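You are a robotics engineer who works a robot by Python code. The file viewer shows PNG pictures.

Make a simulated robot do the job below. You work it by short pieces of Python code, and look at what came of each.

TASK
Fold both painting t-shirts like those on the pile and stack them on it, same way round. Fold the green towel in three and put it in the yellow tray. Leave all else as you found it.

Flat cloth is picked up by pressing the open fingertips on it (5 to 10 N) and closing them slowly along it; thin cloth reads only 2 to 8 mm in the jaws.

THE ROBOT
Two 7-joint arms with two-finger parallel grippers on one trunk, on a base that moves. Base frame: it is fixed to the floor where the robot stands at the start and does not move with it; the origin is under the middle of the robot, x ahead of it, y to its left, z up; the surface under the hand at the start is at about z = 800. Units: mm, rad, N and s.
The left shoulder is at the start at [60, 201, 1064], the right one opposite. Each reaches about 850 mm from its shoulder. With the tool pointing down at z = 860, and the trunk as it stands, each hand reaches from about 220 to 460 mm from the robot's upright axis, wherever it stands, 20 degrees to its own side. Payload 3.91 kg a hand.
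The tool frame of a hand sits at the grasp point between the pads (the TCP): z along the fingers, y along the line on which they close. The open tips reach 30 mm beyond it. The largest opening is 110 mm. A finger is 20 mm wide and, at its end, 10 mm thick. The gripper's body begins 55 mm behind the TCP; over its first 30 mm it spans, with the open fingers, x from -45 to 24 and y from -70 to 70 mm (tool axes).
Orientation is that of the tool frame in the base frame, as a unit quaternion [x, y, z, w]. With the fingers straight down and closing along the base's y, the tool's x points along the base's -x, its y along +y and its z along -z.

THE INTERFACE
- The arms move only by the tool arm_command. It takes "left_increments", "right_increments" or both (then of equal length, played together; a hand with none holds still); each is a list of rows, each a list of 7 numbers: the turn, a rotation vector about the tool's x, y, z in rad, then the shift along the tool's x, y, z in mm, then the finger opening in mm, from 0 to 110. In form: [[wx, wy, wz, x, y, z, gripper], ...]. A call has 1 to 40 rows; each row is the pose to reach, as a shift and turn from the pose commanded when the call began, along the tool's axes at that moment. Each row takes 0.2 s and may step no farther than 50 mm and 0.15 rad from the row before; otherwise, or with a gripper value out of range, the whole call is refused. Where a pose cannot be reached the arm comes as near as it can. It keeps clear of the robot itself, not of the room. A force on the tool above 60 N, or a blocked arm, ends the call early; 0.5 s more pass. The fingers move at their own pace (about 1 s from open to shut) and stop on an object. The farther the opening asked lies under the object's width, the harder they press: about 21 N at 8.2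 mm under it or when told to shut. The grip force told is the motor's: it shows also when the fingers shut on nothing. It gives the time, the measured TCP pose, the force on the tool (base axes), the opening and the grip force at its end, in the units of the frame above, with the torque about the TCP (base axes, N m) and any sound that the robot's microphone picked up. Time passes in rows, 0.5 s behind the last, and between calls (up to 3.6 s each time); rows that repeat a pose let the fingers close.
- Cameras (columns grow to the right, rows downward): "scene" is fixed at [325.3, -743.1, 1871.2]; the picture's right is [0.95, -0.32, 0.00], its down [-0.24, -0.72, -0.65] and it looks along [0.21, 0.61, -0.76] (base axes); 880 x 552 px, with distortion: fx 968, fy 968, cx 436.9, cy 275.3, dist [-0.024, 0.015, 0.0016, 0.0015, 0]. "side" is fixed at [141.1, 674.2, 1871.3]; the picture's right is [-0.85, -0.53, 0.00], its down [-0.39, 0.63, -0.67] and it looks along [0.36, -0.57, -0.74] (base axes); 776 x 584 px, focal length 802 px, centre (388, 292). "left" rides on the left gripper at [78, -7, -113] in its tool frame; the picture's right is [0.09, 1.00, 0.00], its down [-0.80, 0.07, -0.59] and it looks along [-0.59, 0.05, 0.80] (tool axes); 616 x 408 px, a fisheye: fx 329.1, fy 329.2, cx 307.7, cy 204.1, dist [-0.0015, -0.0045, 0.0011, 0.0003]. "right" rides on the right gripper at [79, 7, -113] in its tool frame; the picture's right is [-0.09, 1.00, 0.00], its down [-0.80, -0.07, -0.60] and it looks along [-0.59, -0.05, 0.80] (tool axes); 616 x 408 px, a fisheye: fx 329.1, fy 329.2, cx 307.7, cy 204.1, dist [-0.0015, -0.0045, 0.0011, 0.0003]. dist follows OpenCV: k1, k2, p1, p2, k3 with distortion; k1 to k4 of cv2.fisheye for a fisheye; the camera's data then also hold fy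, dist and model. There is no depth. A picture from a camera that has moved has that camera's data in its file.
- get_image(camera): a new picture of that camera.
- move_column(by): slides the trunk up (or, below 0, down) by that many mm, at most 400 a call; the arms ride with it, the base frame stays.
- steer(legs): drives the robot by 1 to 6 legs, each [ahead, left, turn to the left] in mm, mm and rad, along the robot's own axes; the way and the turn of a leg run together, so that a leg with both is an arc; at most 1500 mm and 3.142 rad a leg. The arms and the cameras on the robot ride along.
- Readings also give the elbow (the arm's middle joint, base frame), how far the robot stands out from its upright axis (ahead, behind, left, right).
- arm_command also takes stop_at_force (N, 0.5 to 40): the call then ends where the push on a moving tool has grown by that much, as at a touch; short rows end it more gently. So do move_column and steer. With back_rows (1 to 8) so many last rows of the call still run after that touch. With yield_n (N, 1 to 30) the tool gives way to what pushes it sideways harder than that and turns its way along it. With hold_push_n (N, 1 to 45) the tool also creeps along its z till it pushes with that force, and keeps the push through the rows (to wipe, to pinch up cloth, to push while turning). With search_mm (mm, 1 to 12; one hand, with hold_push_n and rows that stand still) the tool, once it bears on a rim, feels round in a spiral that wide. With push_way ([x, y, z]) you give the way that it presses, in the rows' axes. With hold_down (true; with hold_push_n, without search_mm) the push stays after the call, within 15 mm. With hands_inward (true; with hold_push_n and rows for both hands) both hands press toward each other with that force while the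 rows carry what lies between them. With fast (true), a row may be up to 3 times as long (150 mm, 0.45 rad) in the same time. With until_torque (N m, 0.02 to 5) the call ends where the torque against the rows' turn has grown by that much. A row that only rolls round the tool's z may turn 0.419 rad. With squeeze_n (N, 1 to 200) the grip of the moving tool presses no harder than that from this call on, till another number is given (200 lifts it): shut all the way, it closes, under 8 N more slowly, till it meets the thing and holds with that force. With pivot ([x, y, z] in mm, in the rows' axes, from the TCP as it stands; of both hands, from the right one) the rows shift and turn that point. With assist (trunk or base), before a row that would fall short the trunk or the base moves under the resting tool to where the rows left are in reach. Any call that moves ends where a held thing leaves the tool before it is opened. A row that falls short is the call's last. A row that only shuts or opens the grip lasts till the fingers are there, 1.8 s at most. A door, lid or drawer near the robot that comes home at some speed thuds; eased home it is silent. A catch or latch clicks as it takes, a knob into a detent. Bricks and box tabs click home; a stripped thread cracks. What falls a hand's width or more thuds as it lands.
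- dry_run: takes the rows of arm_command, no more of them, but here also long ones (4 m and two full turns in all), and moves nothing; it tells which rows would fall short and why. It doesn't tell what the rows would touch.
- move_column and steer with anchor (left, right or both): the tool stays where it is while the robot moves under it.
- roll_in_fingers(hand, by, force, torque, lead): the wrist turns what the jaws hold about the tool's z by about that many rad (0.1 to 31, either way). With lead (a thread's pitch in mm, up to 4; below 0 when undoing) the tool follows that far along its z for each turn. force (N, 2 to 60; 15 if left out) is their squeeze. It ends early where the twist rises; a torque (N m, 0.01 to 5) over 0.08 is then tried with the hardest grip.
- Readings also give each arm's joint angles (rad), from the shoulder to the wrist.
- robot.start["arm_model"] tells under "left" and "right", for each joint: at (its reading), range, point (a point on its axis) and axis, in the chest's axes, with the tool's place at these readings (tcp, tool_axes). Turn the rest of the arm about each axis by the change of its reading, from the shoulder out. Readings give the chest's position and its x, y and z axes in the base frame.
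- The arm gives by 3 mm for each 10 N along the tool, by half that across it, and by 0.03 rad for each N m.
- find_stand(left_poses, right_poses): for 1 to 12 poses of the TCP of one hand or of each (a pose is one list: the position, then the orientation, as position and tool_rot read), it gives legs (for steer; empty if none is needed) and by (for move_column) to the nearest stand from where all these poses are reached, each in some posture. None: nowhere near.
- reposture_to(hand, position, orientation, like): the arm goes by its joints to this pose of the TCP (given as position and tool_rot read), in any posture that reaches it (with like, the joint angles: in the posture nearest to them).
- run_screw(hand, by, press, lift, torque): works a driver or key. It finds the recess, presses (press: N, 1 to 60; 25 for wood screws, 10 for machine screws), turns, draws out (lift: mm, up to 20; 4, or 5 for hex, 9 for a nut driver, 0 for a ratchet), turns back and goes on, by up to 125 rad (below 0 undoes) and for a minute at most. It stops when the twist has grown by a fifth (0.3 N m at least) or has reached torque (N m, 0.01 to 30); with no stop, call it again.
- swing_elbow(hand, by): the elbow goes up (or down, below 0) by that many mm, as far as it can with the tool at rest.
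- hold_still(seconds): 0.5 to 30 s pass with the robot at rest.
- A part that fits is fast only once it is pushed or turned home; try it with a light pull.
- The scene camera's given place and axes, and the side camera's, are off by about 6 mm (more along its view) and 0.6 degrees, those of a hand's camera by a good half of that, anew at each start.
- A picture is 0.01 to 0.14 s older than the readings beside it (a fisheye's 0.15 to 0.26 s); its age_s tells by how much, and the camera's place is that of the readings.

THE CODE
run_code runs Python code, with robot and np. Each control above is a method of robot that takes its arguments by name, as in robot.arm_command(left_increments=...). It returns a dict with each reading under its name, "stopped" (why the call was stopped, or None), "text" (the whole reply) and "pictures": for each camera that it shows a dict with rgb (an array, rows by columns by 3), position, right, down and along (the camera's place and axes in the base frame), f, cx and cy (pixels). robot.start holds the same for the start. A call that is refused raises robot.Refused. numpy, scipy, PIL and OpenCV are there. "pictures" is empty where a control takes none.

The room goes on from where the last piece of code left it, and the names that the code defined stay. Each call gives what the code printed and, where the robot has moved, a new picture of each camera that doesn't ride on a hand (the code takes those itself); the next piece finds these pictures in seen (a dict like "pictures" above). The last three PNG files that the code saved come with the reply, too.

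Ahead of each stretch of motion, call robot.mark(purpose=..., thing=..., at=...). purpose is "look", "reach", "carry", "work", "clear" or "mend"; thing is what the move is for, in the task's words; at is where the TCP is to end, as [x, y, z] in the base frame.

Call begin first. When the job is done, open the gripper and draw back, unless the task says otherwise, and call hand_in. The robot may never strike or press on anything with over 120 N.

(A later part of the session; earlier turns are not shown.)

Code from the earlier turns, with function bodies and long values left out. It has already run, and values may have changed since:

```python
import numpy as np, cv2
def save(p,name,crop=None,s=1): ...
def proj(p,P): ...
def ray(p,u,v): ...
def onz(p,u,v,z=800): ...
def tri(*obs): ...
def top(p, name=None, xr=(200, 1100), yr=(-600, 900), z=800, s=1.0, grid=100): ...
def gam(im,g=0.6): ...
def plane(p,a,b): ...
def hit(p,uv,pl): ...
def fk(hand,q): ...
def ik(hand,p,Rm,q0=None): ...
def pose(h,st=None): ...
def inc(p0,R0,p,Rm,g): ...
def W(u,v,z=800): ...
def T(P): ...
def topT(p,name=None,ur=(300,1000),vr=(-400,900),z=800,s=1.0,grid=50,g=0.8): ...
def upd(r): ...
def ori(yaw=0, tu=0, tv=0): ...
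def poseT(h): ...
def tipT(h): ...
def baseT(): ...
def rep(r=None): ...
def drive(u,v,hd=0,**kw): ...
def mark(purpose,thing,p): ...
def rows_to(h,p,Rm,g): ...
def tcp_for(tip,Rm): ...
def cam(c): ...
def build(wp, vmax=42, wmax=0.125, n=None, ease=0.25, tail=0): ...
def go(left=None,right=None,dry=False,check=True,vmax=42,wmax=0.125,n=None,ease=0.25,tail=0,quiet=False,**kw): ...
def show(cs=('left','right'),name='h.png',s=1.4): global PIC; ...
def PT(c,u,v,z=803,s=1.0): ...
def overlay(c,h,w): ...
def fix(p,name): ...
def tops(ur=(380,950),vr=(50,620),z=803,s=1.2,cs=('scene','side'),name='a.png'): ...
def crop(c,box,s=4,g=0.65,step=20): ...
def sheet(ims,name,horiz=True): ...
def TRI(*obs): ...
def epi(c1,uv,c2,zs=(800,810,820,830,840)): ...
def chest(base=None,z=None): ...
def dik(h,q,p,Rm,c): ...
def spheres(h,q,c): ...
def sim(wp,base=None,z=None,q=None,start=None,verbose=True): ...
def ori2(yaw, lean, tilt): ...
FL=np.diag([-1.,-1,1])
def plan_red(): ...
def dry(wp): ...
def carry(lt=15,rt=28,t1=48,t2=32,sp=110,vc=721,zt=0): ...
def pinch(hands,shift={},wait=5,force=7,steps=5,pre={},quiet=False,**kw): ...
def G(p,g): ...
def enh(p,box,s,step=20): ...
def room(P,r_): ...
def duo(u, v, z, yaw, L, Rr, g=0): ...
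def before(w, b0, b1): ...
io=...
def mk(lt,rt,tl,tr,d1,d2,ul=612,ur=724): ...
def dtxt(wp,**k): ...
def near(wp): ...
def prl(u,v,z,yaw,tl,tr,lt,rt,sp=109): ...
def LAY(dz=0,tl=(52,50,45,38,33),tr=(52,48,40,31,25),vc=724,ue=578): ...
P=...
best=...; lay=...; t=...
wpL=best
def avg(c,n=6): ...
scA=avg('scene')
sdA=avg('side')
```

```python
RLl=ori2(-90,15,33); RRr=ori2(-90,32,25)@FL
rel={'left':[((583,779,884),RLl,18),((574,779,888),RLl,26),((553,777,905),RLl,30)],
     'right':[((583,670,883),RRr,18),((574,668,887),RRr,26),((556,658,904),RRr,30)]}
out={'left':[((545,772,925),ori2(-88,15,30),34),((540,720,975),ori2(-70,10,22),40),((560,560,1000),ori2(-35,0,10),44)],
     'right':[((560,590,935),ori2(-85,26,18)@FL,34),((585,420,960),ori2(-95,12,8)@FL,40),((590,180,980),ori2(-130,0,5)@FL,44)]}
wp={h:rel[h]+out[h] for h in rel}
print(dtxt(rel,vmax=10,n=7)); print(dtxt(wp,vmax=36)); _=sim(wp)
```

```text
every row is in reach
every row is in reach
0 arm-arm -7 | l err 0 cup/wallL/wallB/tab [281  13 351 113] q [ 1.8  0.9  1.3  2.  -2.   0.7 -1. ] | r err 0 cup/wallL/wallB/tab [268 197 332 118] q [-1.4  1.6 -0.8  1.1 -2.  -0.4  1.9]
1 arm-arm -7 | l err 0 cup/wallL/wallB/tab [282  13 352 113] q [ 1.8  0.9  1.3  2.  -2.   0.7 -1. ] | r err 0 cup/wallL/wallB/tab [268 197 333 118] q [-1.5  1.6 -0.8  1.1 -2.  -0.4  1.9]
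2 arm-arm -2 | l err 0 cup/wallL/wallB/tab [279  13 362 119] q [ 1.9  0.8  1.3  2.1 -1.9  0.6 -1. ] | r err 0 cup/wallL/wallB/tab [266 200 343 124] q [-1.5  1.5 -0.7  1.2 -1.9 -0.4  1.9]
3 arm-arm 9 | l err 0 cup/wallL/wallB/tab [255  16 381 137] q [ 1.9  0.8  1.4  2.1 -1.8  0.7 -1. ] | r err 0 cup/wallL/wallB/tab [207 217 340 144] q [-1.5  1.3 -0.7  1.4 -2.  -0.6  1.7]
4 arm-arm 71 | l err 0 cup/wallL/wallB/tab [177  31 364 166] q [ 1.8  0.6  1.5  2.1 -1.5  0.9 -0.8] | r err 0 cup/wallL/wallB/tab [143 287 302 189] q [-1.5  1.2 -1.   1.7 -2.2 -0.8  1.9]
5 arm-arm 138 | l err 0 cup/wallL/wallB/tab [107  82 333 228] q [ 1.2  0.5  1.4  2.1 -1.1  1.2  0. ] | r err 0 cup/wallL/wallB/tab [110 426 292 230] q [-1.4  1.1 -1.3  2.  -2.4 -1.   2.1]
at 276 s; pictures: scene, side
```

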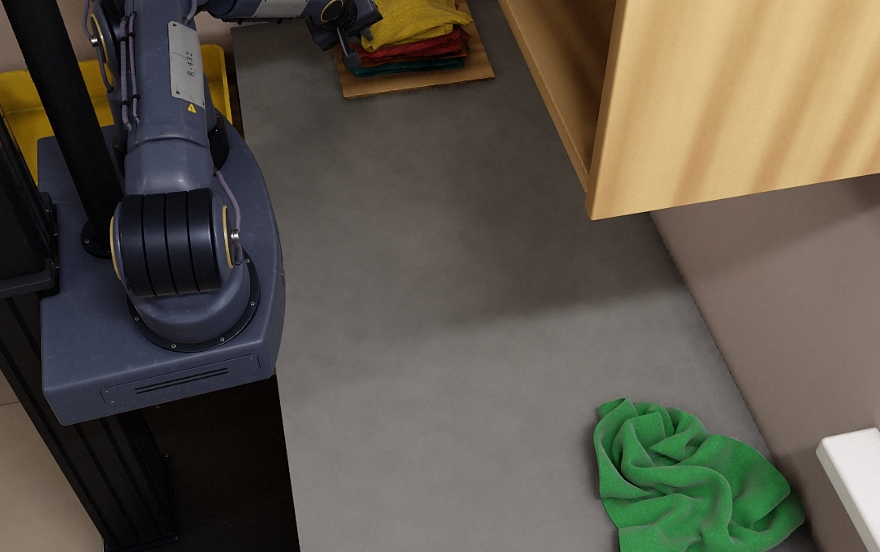

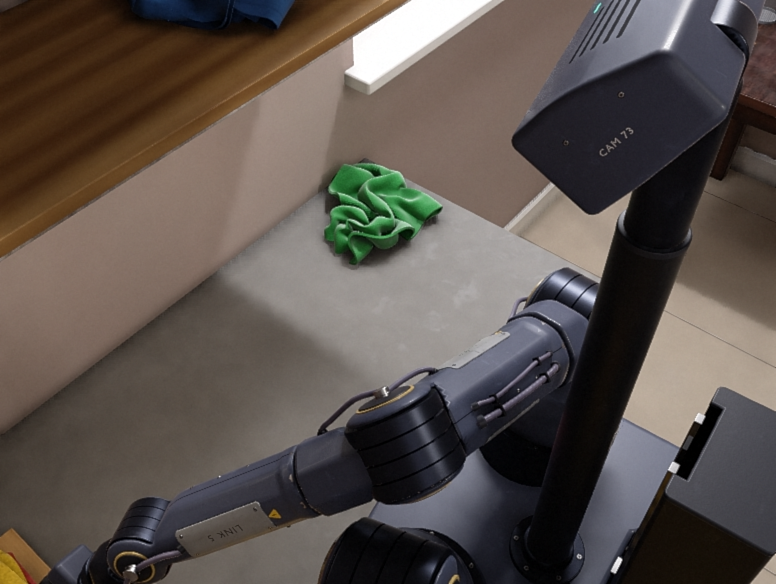

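```python
mark('clear','yellow painting t-shirt',(555,717,905))
r=go(**rel,vmax=10,n=7,quiet=True)
if r is not None:
    r=go(**{h:w[:2] for h,w in out.items()},vmax=38)
show()
sheet([topT(PIC['left'],None,(500,830),(590,870),890,2.4,g=0.55),enh(PIC['scene'],(320,0,520,110),4.5)],'a.png')
```

```text
> left joints allow a turn about the tool's z of: [2.094, -3.84]
  > right joints allow a turn about the tool's z of: [1.222, -5.236]
left tcp [ 531.8  710.6 1002.4] tip [540.4 719.3 975. ] z [ 0.29  0.29 -0.91] F [ 0.4  0.3 -0.1] w 38.1 0.0 q [ 1.84  0.54  1.55  2.15 -1.45  0.91 -0.79] elb [ 194.  694. 1327.]
right tcp [580.2 412.5 987.6] tip [584.9 418.5 958.6] z [ 0.15  0.2  -0.97] F [-0.2 -0.5  0.7] w 39.4 0.0 q [-1.47  1.16 -0.97  1.68 -2.22 -0.83  1.86] elb [ 292.  283. 1344.]
t 280.4 base [202.4 238.8   2.9] chest z 1110.6 out [430.0, 290.0, 530.0, 290.0]
at 280 s; pictures: scene, side, h.png, a.png
```

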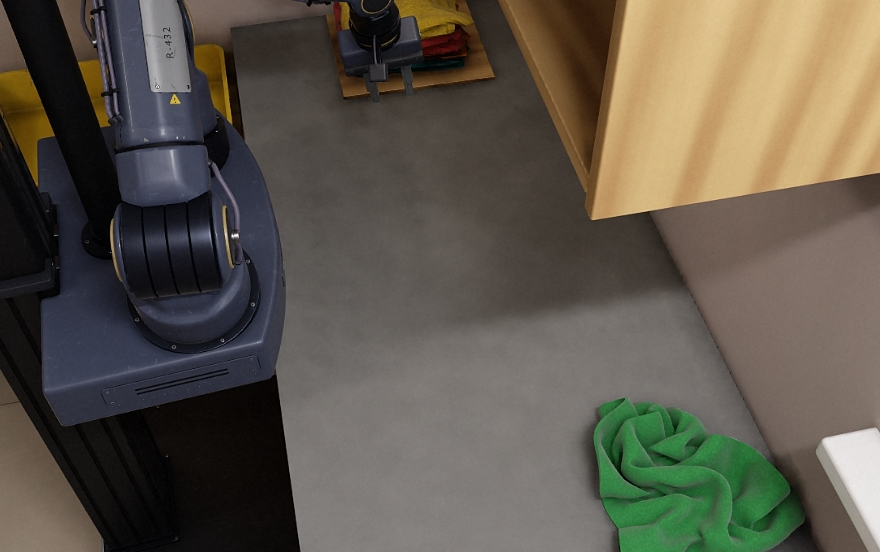

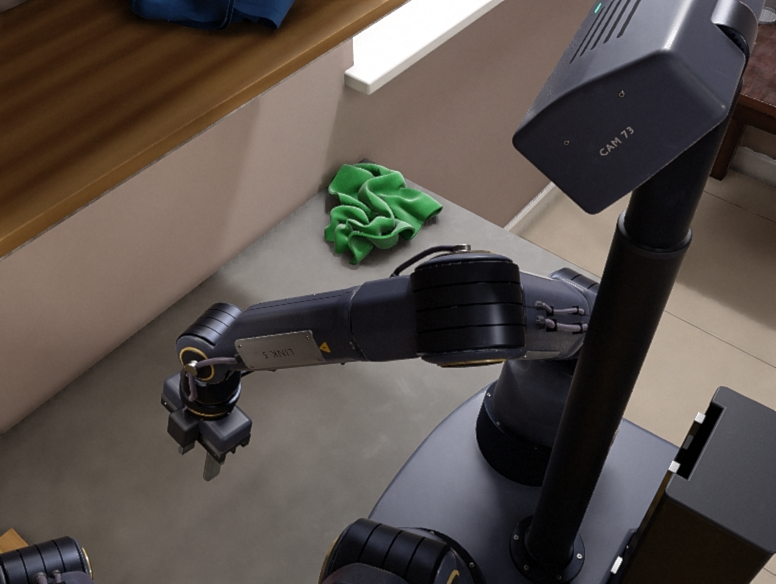

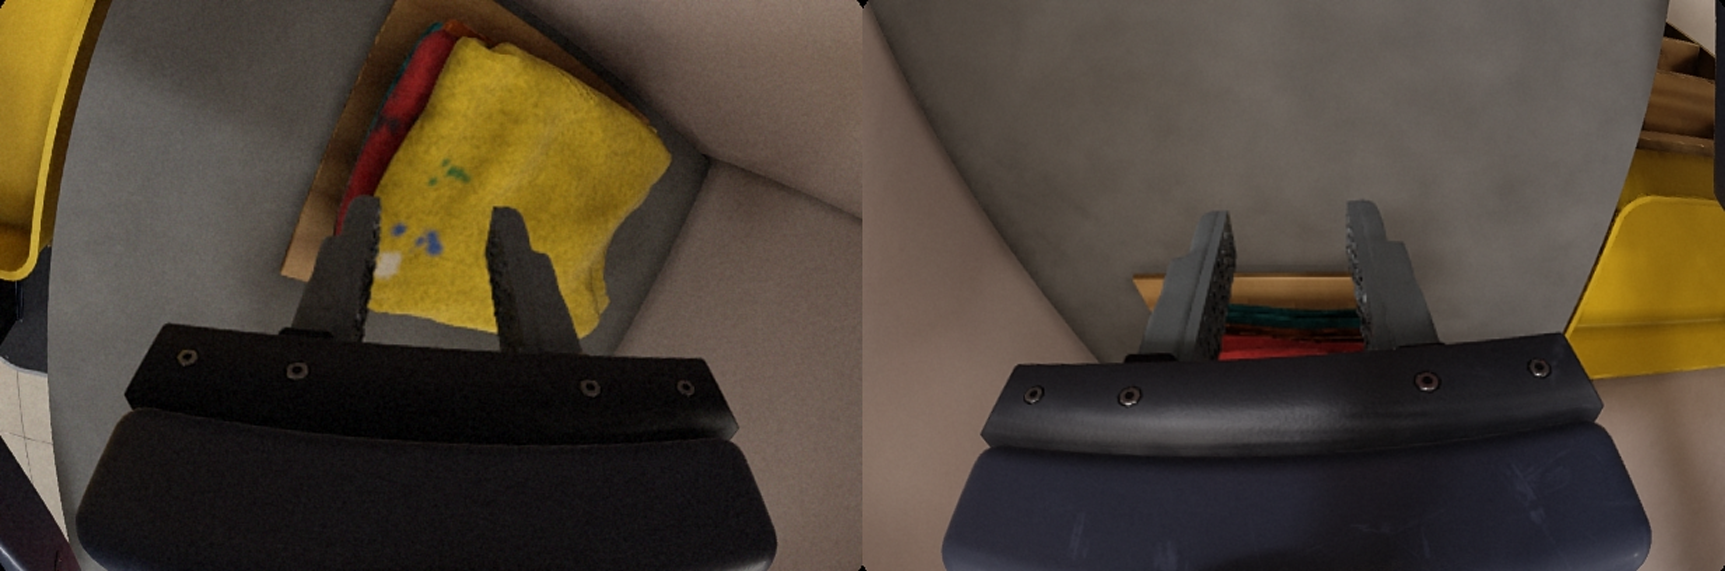

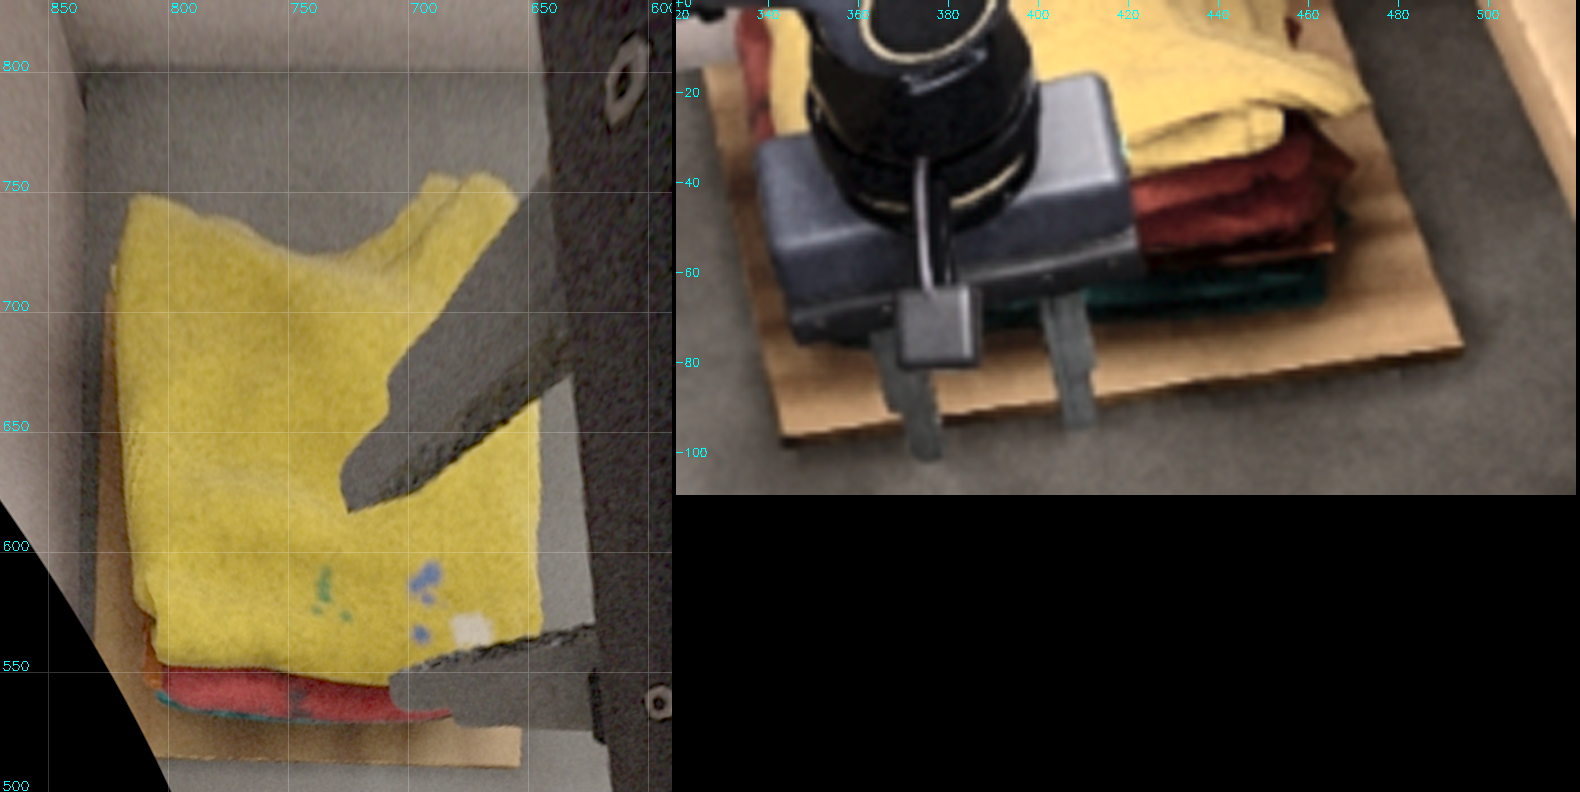

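```python
B3=(195,50,0.0); b0=baseT()
hL=((715,-60,945),ori(0,0,-8),50); hR=((680,-280,945),ori(0,0,0),50)
eL=before(hL,b0,B3); eR=before(hR,b0,B3); print(np.round(eL[0]),np.round(eR[0]))
wp={'left':[((575,560,985),ori(-35,3,8),44),((660,320,965),ori(-8,0,-3),50),eL],
    'right':[((615,250,960),ori(60,4,6),44),((665,50,955),ori(22,0,2),50),eR]}
_=sim(wp); t=dtxt(wp); print(t)
q=_
f=io.StringIO()
print([np.round(room(*spheres(h,q[h],chest(B3,None)))) for h in q])
```

```text
[727. 155. 945.] [703. -66. 945.]
0 arm-arm 141 | l err 0 cup/wallL/wallB/tab [110  83 312 227] q [ 1.1  0.6  1.3  2.  -1.1  1.3  0. ] | r err 0 cup/wallL/wallB/tab [111 423 264 228] q [-1.3  1.  -1.2  1.9 -2.3 -0.9  1.9]
1 arm-arm 123 | l err 0 cup/wallL/wallB/tab [ 74  88 225 236] q [ 0.3  1.   1.   1.7 -1.1  1.3  0.9] | r err 0 cup/wallL/wallB/tab [ 71 532 223 228] q [-0.9  1.  -1.4  1.8 -2.3 -1.1  2.1]
2 arm-arm 84 | l err 0 cup/wallL/wallB/tab [ 69 198 159 212] q [-0.1  1.3  0.9  1.2 -1.1  1.3  1.1] | r err 0 cup/wallL/wallB/tab [ 35 581 182 219] q [-0.6  1.1 -1.4  1.6 -2.3 -1.1  2.2]
every row is in reach
[array([ 88., 528., 170., 212.]), array([ 45., 836., 205., 219.])]
at 280 s; pictures: scene, side
```

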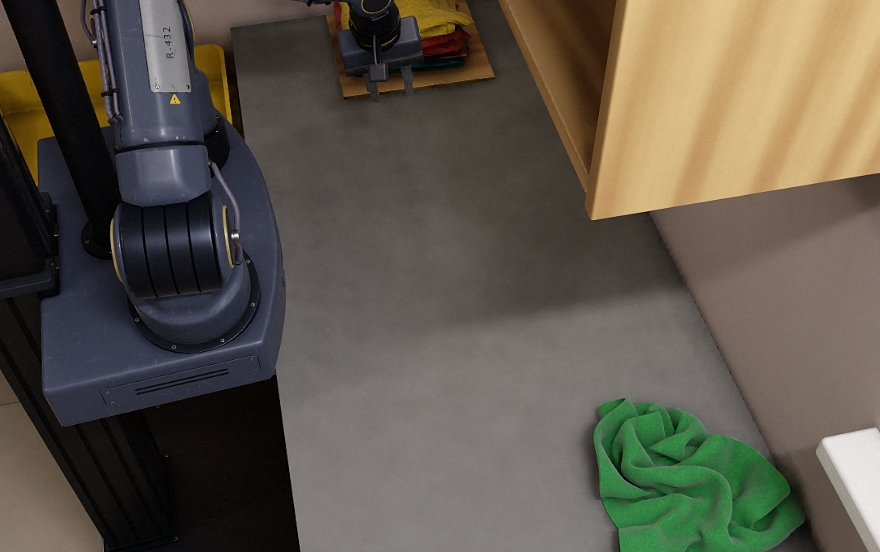

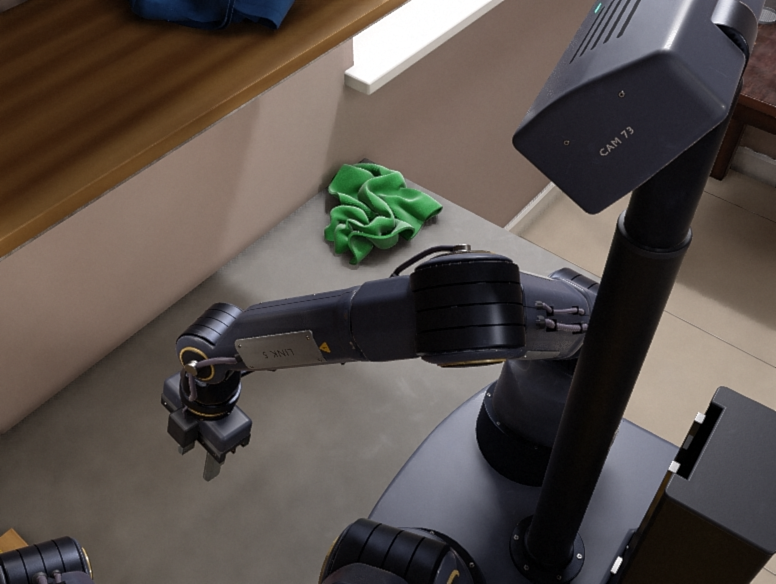

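```python
hL=((715,-60,925),ori(0,0,-8),50); hR=((675,-280,915),ori(0,4,0),50)
eL=before(hL,b0,B3); eR=before(hR,b0,B3)
wp={'left':[((575,560,980),ori(-35,3,8),44),((660,320,945),ori(-8,0,-3),50),eL],
    'right':[((610,250,945),ori(60,5,6),44),((660,50,925),ori(22,4,2),50),eR]}
_=sim(wp)
mark('reach','green towel',(695,-170,920))
r=go(**wp)
if r is not None:
    r=drive(*B3)
show()
```

```text
0 arm-arm 140 | l err 0 cup/wallL/wallB/tab [115  82 312 227] q [ 1.1  0.6  1.3  2.1 -1.1  1.3  0.1] | r err 0 cup/wallL/wallB/tab [123 424 271 218] q [-1.3  1.1 -1.1  1.9 -2.2 -0.9  1.9]
1 arm-arm 125 | l err 0 cup/wallL/wallB/tab [ 79  86 225 217] q [ 0.3  1.   1.   1.7 -1.1  1.3  0.9] | r err 0 cup/wallL/wallB/tab [ 84 529 237 199] q [-0.9  1.1 -1.3  1.9 -2.2 -0.9  2. ]
2 arm-arm 88 | l err 0 cup/wallL/wallB/tab [ 76 197 159 192] q [-0.1  1.3  0.9  1.2 -1.1  1.3  1.1] | r err 0 cup/wallL/wallB/tab [ 34 582 197 189] q [-0.5  1.1 -1.4  1.7 -2.2 -1.   2.1]
  > left joints allow a turn about the tool's z of: [4.189, -2.618]
  > right joints allow a turn about the tool's z of: [1.047, -5.585]
left tcp [728.5 160.2 955.6] tip [728.7 156.  925.9] z [ 0.01 -0.14 -0.99] F [-0.2  0.2  0. ] w 51.1 0.0 q [-0.1   1.3   0.92  1.21 -1.13  1.29  1.12] elb [ 577.  460. 1209.]
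right tcp [696.5 -66.  943.9] tip [698.6 -65.8 914. ] z [ 0.07  0.01 -1.  ] F [-0.5 -0.1  0.8] w 49.6 0.0 q [-0.56  1.09 -1.38  1.74 -2.15 -0.98  2.1 ] elb [ 523.  148. 1314.]
t 285.7 base [202.4 238.8   2.9] chest z 1111.0 out [570.0, 290.0, 290.0, 380.0]
left tcp [717.9 -53.3 955.4] tip [717.9 -57.4 925.7] z [ 0.   -0.14 -0.99] F [-0.3  0.5 -0.1] w 51.1 0.0 q [-0.1   1.3   0.91  1.2  -1.13  1.29  1.12] elb [ 581.  253. 1208.]
right tcp [ 673.9 -277.7  943.7] tip [ 676.1 -277.6  913.8] z [ 0.07  0.   -1.  ] F [-0.1 -0.4  0.4] w 49.6 0.1 q [-0.56  1.09 -1.38  1.74 -2.15 -0.98  2.1 ] elb [ 511.  -55. 1313.]
t 287.5 base [200.7  51.2   0.3] chest z 1111.0 out [570.0, 290.0, 290.0, 380.0]
at 288 s; pictures: scene, side, h.png
```

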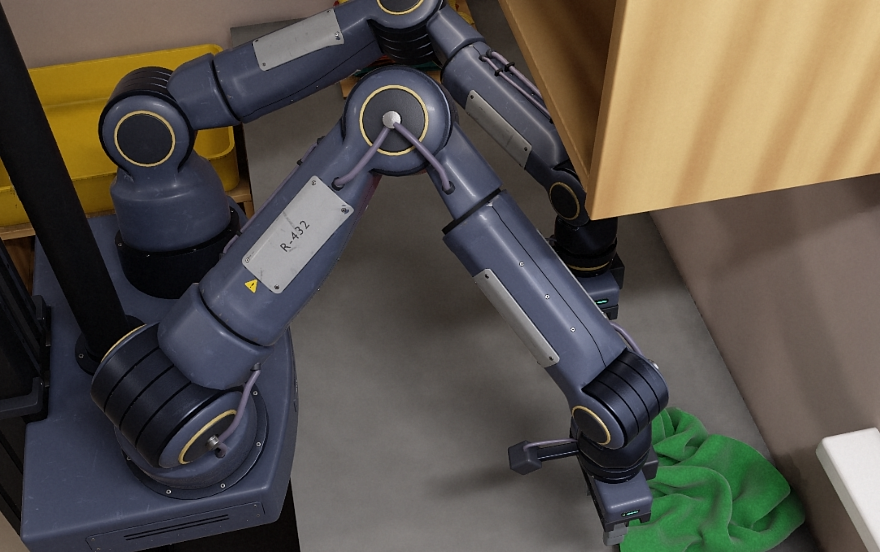

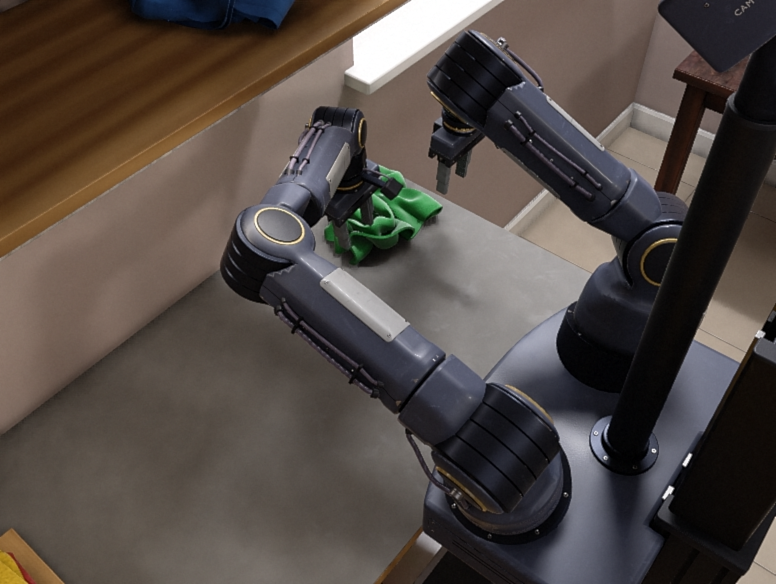

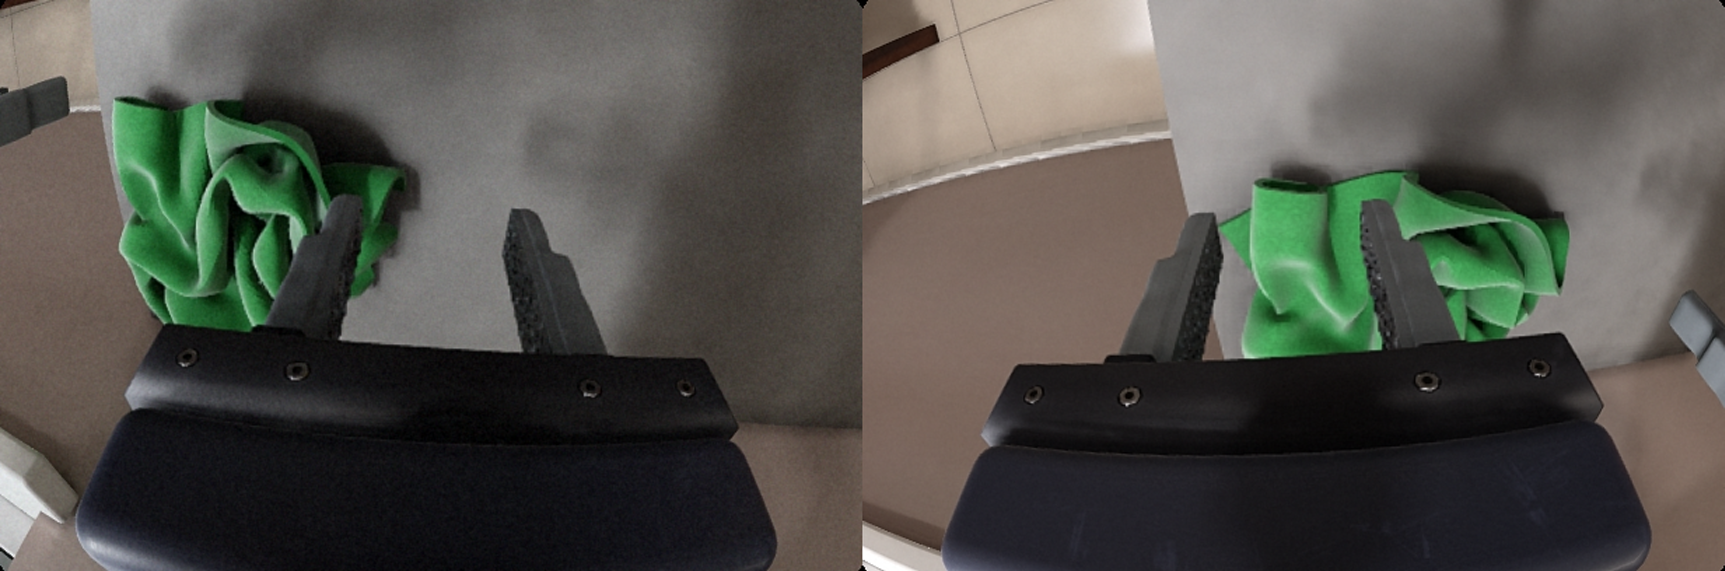

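```python
LA=avg('left'); RA=avg('right')
sheet([enh(LA,(65,50,315,245),6)],'a.png'); sheet([enh(RA,(240,105,520,265),6)],'b.png')
```

```text
at 288 s; pictures: a.png, b.png
```

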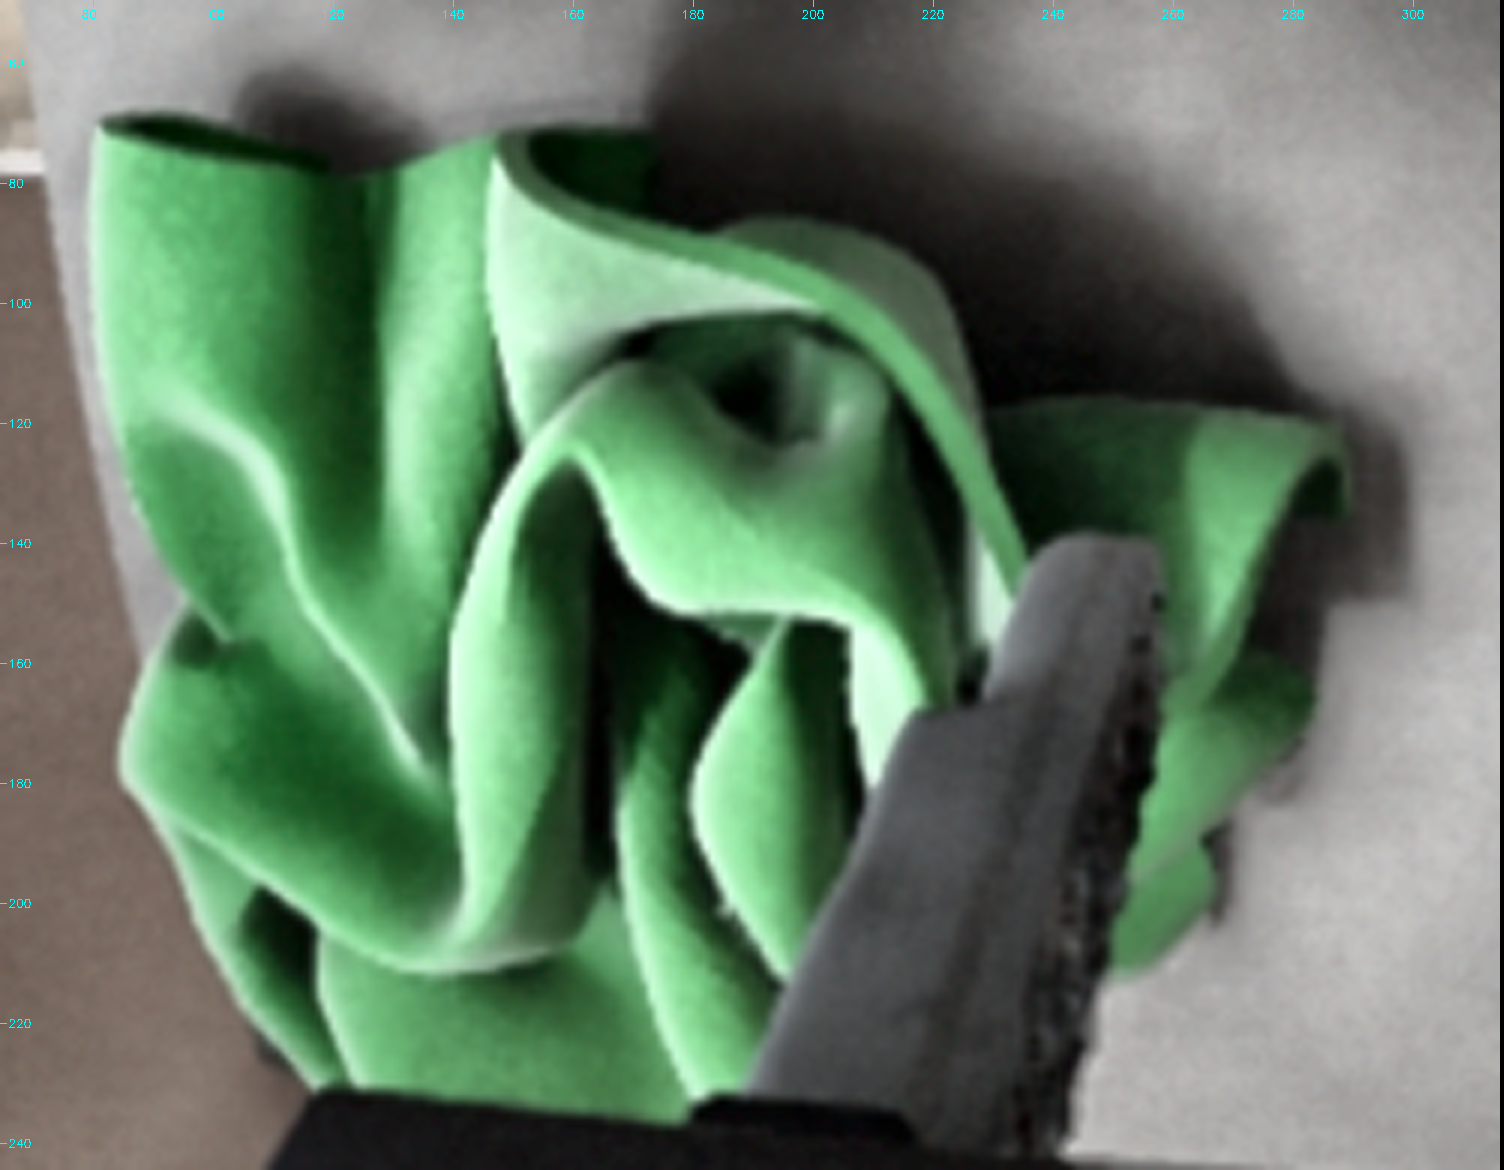

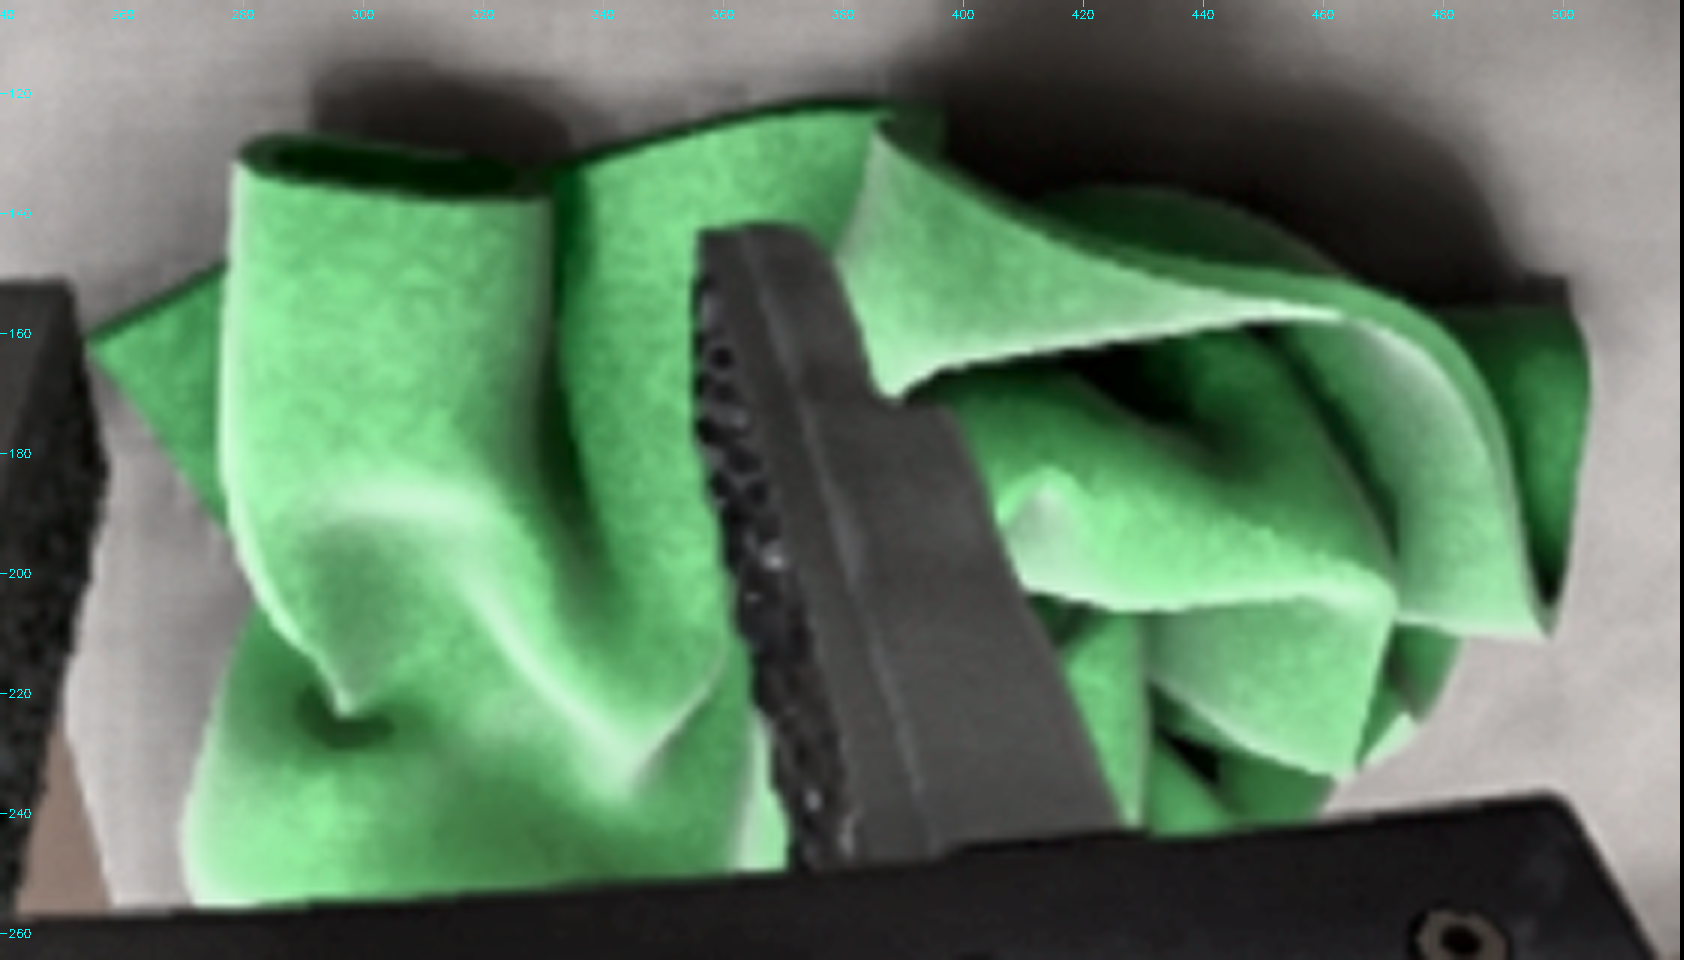

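```python
PIC['side0']=sdA; PIC['scene0']=scA
print('B',PT('right',253,162,804),PT('right',277,148,804),PT('right',277,193,804),'table end',PT('right',251,222,800),PT('right',257,255,800),PT('right',215,60,800))
print('pleat outer',TRI(('right',279,131),('left',81,71),('side0',441,206)))
print('pleat top inner',TRI(('right',330,138),('left',113,77)),TRI(('right',330,138),('side0',427,213)))
print('wave start',TRI(('right',385,126),('left',147,75)),TRI(('right',385,126),('side0',413,229)))
print('wave end',TRI(('right',497,210),('scene0',626,397),('side0',349,237)))
print('A curl',TRI(('right',504,165),('left',286,123)),TRI(('left',286,123),('side0',356,257)),TRI(('left',286,123),('scene0',598,407)))
print('A tip',TRI(('left',289,135),('side0',349,259)),PT('left',289,135,802),PT('side0',349,259,802),PT('side0',355,264,802),PT('right',500,151,802))
print('side curl',PT('left',231,118,806),PT('left',262,116,806),PT('side0',372,246,806),PT('right',483,155,806))
sheet([topT(RA,None,(680,860),(-360,-50),806,2.8),topT(LA,None,(680,860),(-360,-50),806,2.8)],'a.png')
```

```text
B [ 742.8 -329.3  804. ] [ 730.6 -305.8  804. ] [ 780.2 -312.6  804. ] table end [ 819.4 -346.3  800. ] [ 872.6 -349.9  800. ] [ 646.5 -344.5  800. ]
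pleat outer (array([ 704., -298.,  830.]), np.float64(3.1))
pleat top inner (array([ 713., -260.,  822.]), np.float64(2.3)) (array([ 711., -261.,  836.]), np.float64(4.5))
wave start (array([ 708., -217.,  823.]), np.float64(1.6)) (array([ 710., -216.,  826.]), np.float64(5.7))
wave end (array([ 779., -105.,  853.]), np.float64(3.4))
A curl (array([748., -91., 819.]), np.float64(4.0)) (array([740., -86., 837.]), np.float64(4.6)) (array([747., -90., 821.]), np.float64(4.3))
A tip (array([758., -86., 820.]), np.float64(4.2)) [763.1 -90.  802. ] [774.6 -99.2 802. ] [757.4 -96.1 802. ] [747.4 -88.1 802. ]
side curl [ 751.4 -143.3  806. ] [ 746.2 -114.3  806. ] [ 760.2 -149.7  806. ] [ 749.  -110.2  806. ]
at 288 s; pictures: a.png
```

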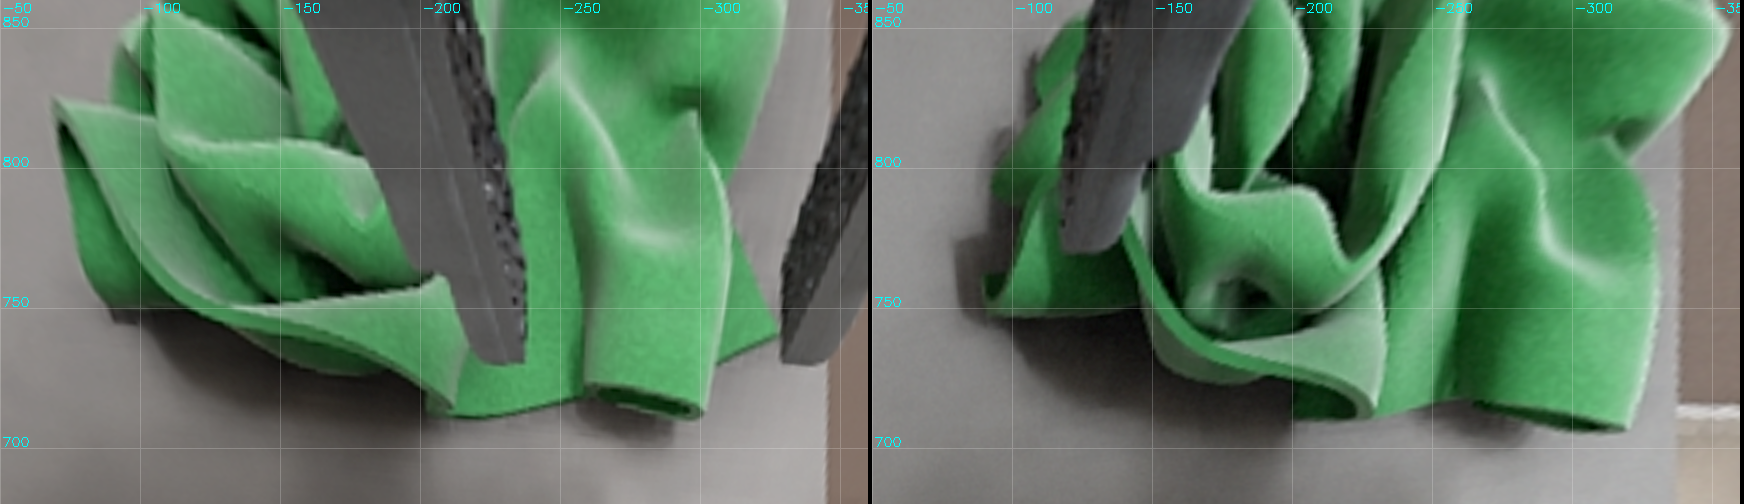

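```python
sheet([enh(LA,(225,105,305,190),8),enh(RA,(465,140,520,225),8),enh(sdA,(335,225,380,270),15,step=5)],'a.png')
sheet([enh(scA,(590,390,640,430),16,step=5)],'b.png')
```

```text
at 288 s; pictures: a.png, b.png
```

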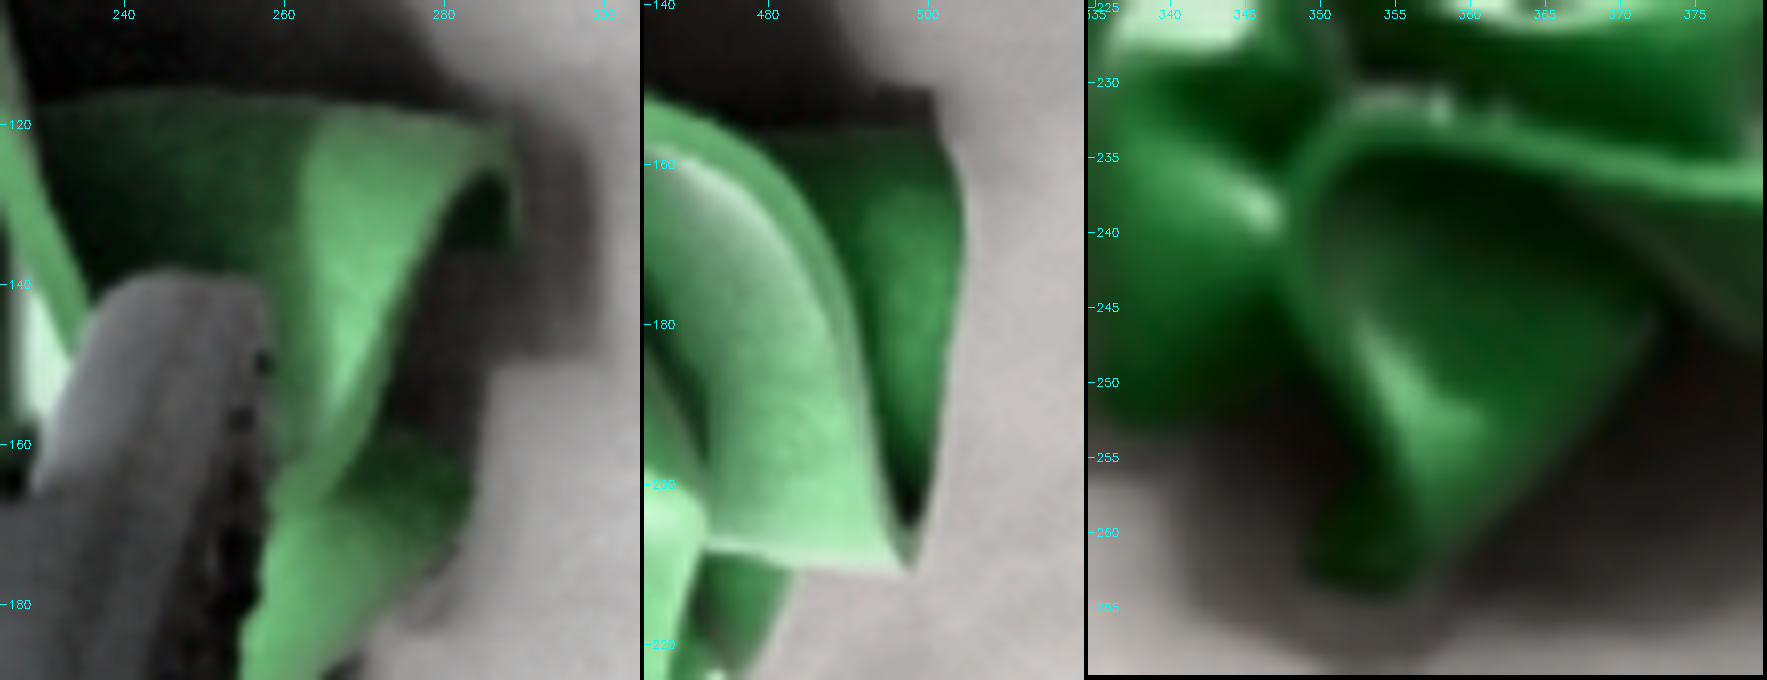

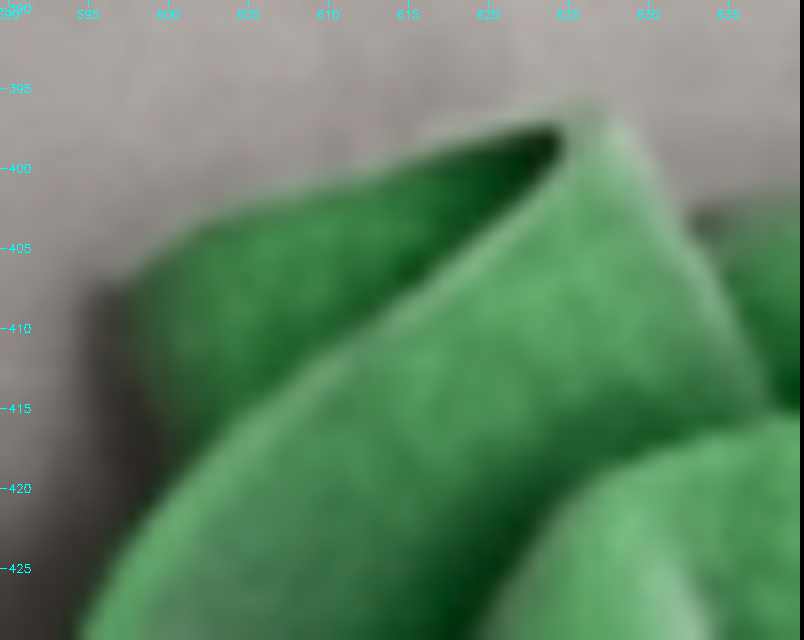

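```python
RA_=ori(90,0,-48); RB_=ori(78,0,0)
dA=RA_[:,2]; pA=np.array([757,-108,812.])
wp={'left':[((738,-52,890),ori(48,0,-28),42),(pA-55*dA,RA_,36)],
    'right':[((720,-302,893),ori(42,2,0),46),((748,-314,852),RB_,42)]}
_=sim(wp)
mark('reach','green towel',(752,-210,812))
r=go(**wp)
show()
sheet([enh(PIC['left'],(190,40,430,250),3.5),enh(PIC['right'],(190,40,430,250),3.5)],'a.png')
```

```text
0 arm-arm 99 | l err 0 cup/wallL/wallB/tab [ 99 459 137 135] q [ 0.1  1.3  0.9  1.3 -1.   0.9  1.7] | r err 0 cup/wallL/wallB/tab [ 31 839 162 166] q [-0.4  1.1 -1.2  1.5 -2.3 -1.   1.5]
1 arm-arm 172 | l err 0 cup/wallL/wallB/tab [140 428 113  81] q [ 0.3  1.5  1.   1.2 -0.8  0.7  2.1] | r err 0 cup/wallL/wallB/tab [ 32 886 121 126] q [-0.2  1.1 -1.   1.3 -2.4 -1.   1. ]
  > left joints allow a turn about the tool's z of: [5.236, -1.92]
  > right joints allow a turn about the tool's z of: [2.094, -4.189]
left tcp [756.8 -44.9 868.9] tip [756.8 -67.2 848.8] z [-0.   -0.74 -0.67] F [-0.2  0.4 -0.4] w 35.0 0.1 q [ 0.29  1.52  0.95  1.25 -0.79  0.69  2.09] elb [ 579.  352. 1095.]
right tcp [ 747.9 -314.6  882.5] tip [ 748.  -314.7  852.5] z [ 0.   -0.01 -1.  ] F [-0.3 -0.   0.4] w 43.4 0.1 q [-0.22  1.14 -1.05  1.32 -2.41 -0.96  1.02] elb [ 558. -136. 1266.]
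t 292.5 base [200.8  51.3   0.3] chest z 1110.9 out [620.0, 290.0, 380.0, 470.0]
at 292 s; pictures: scene, side, h.png, a.png
```

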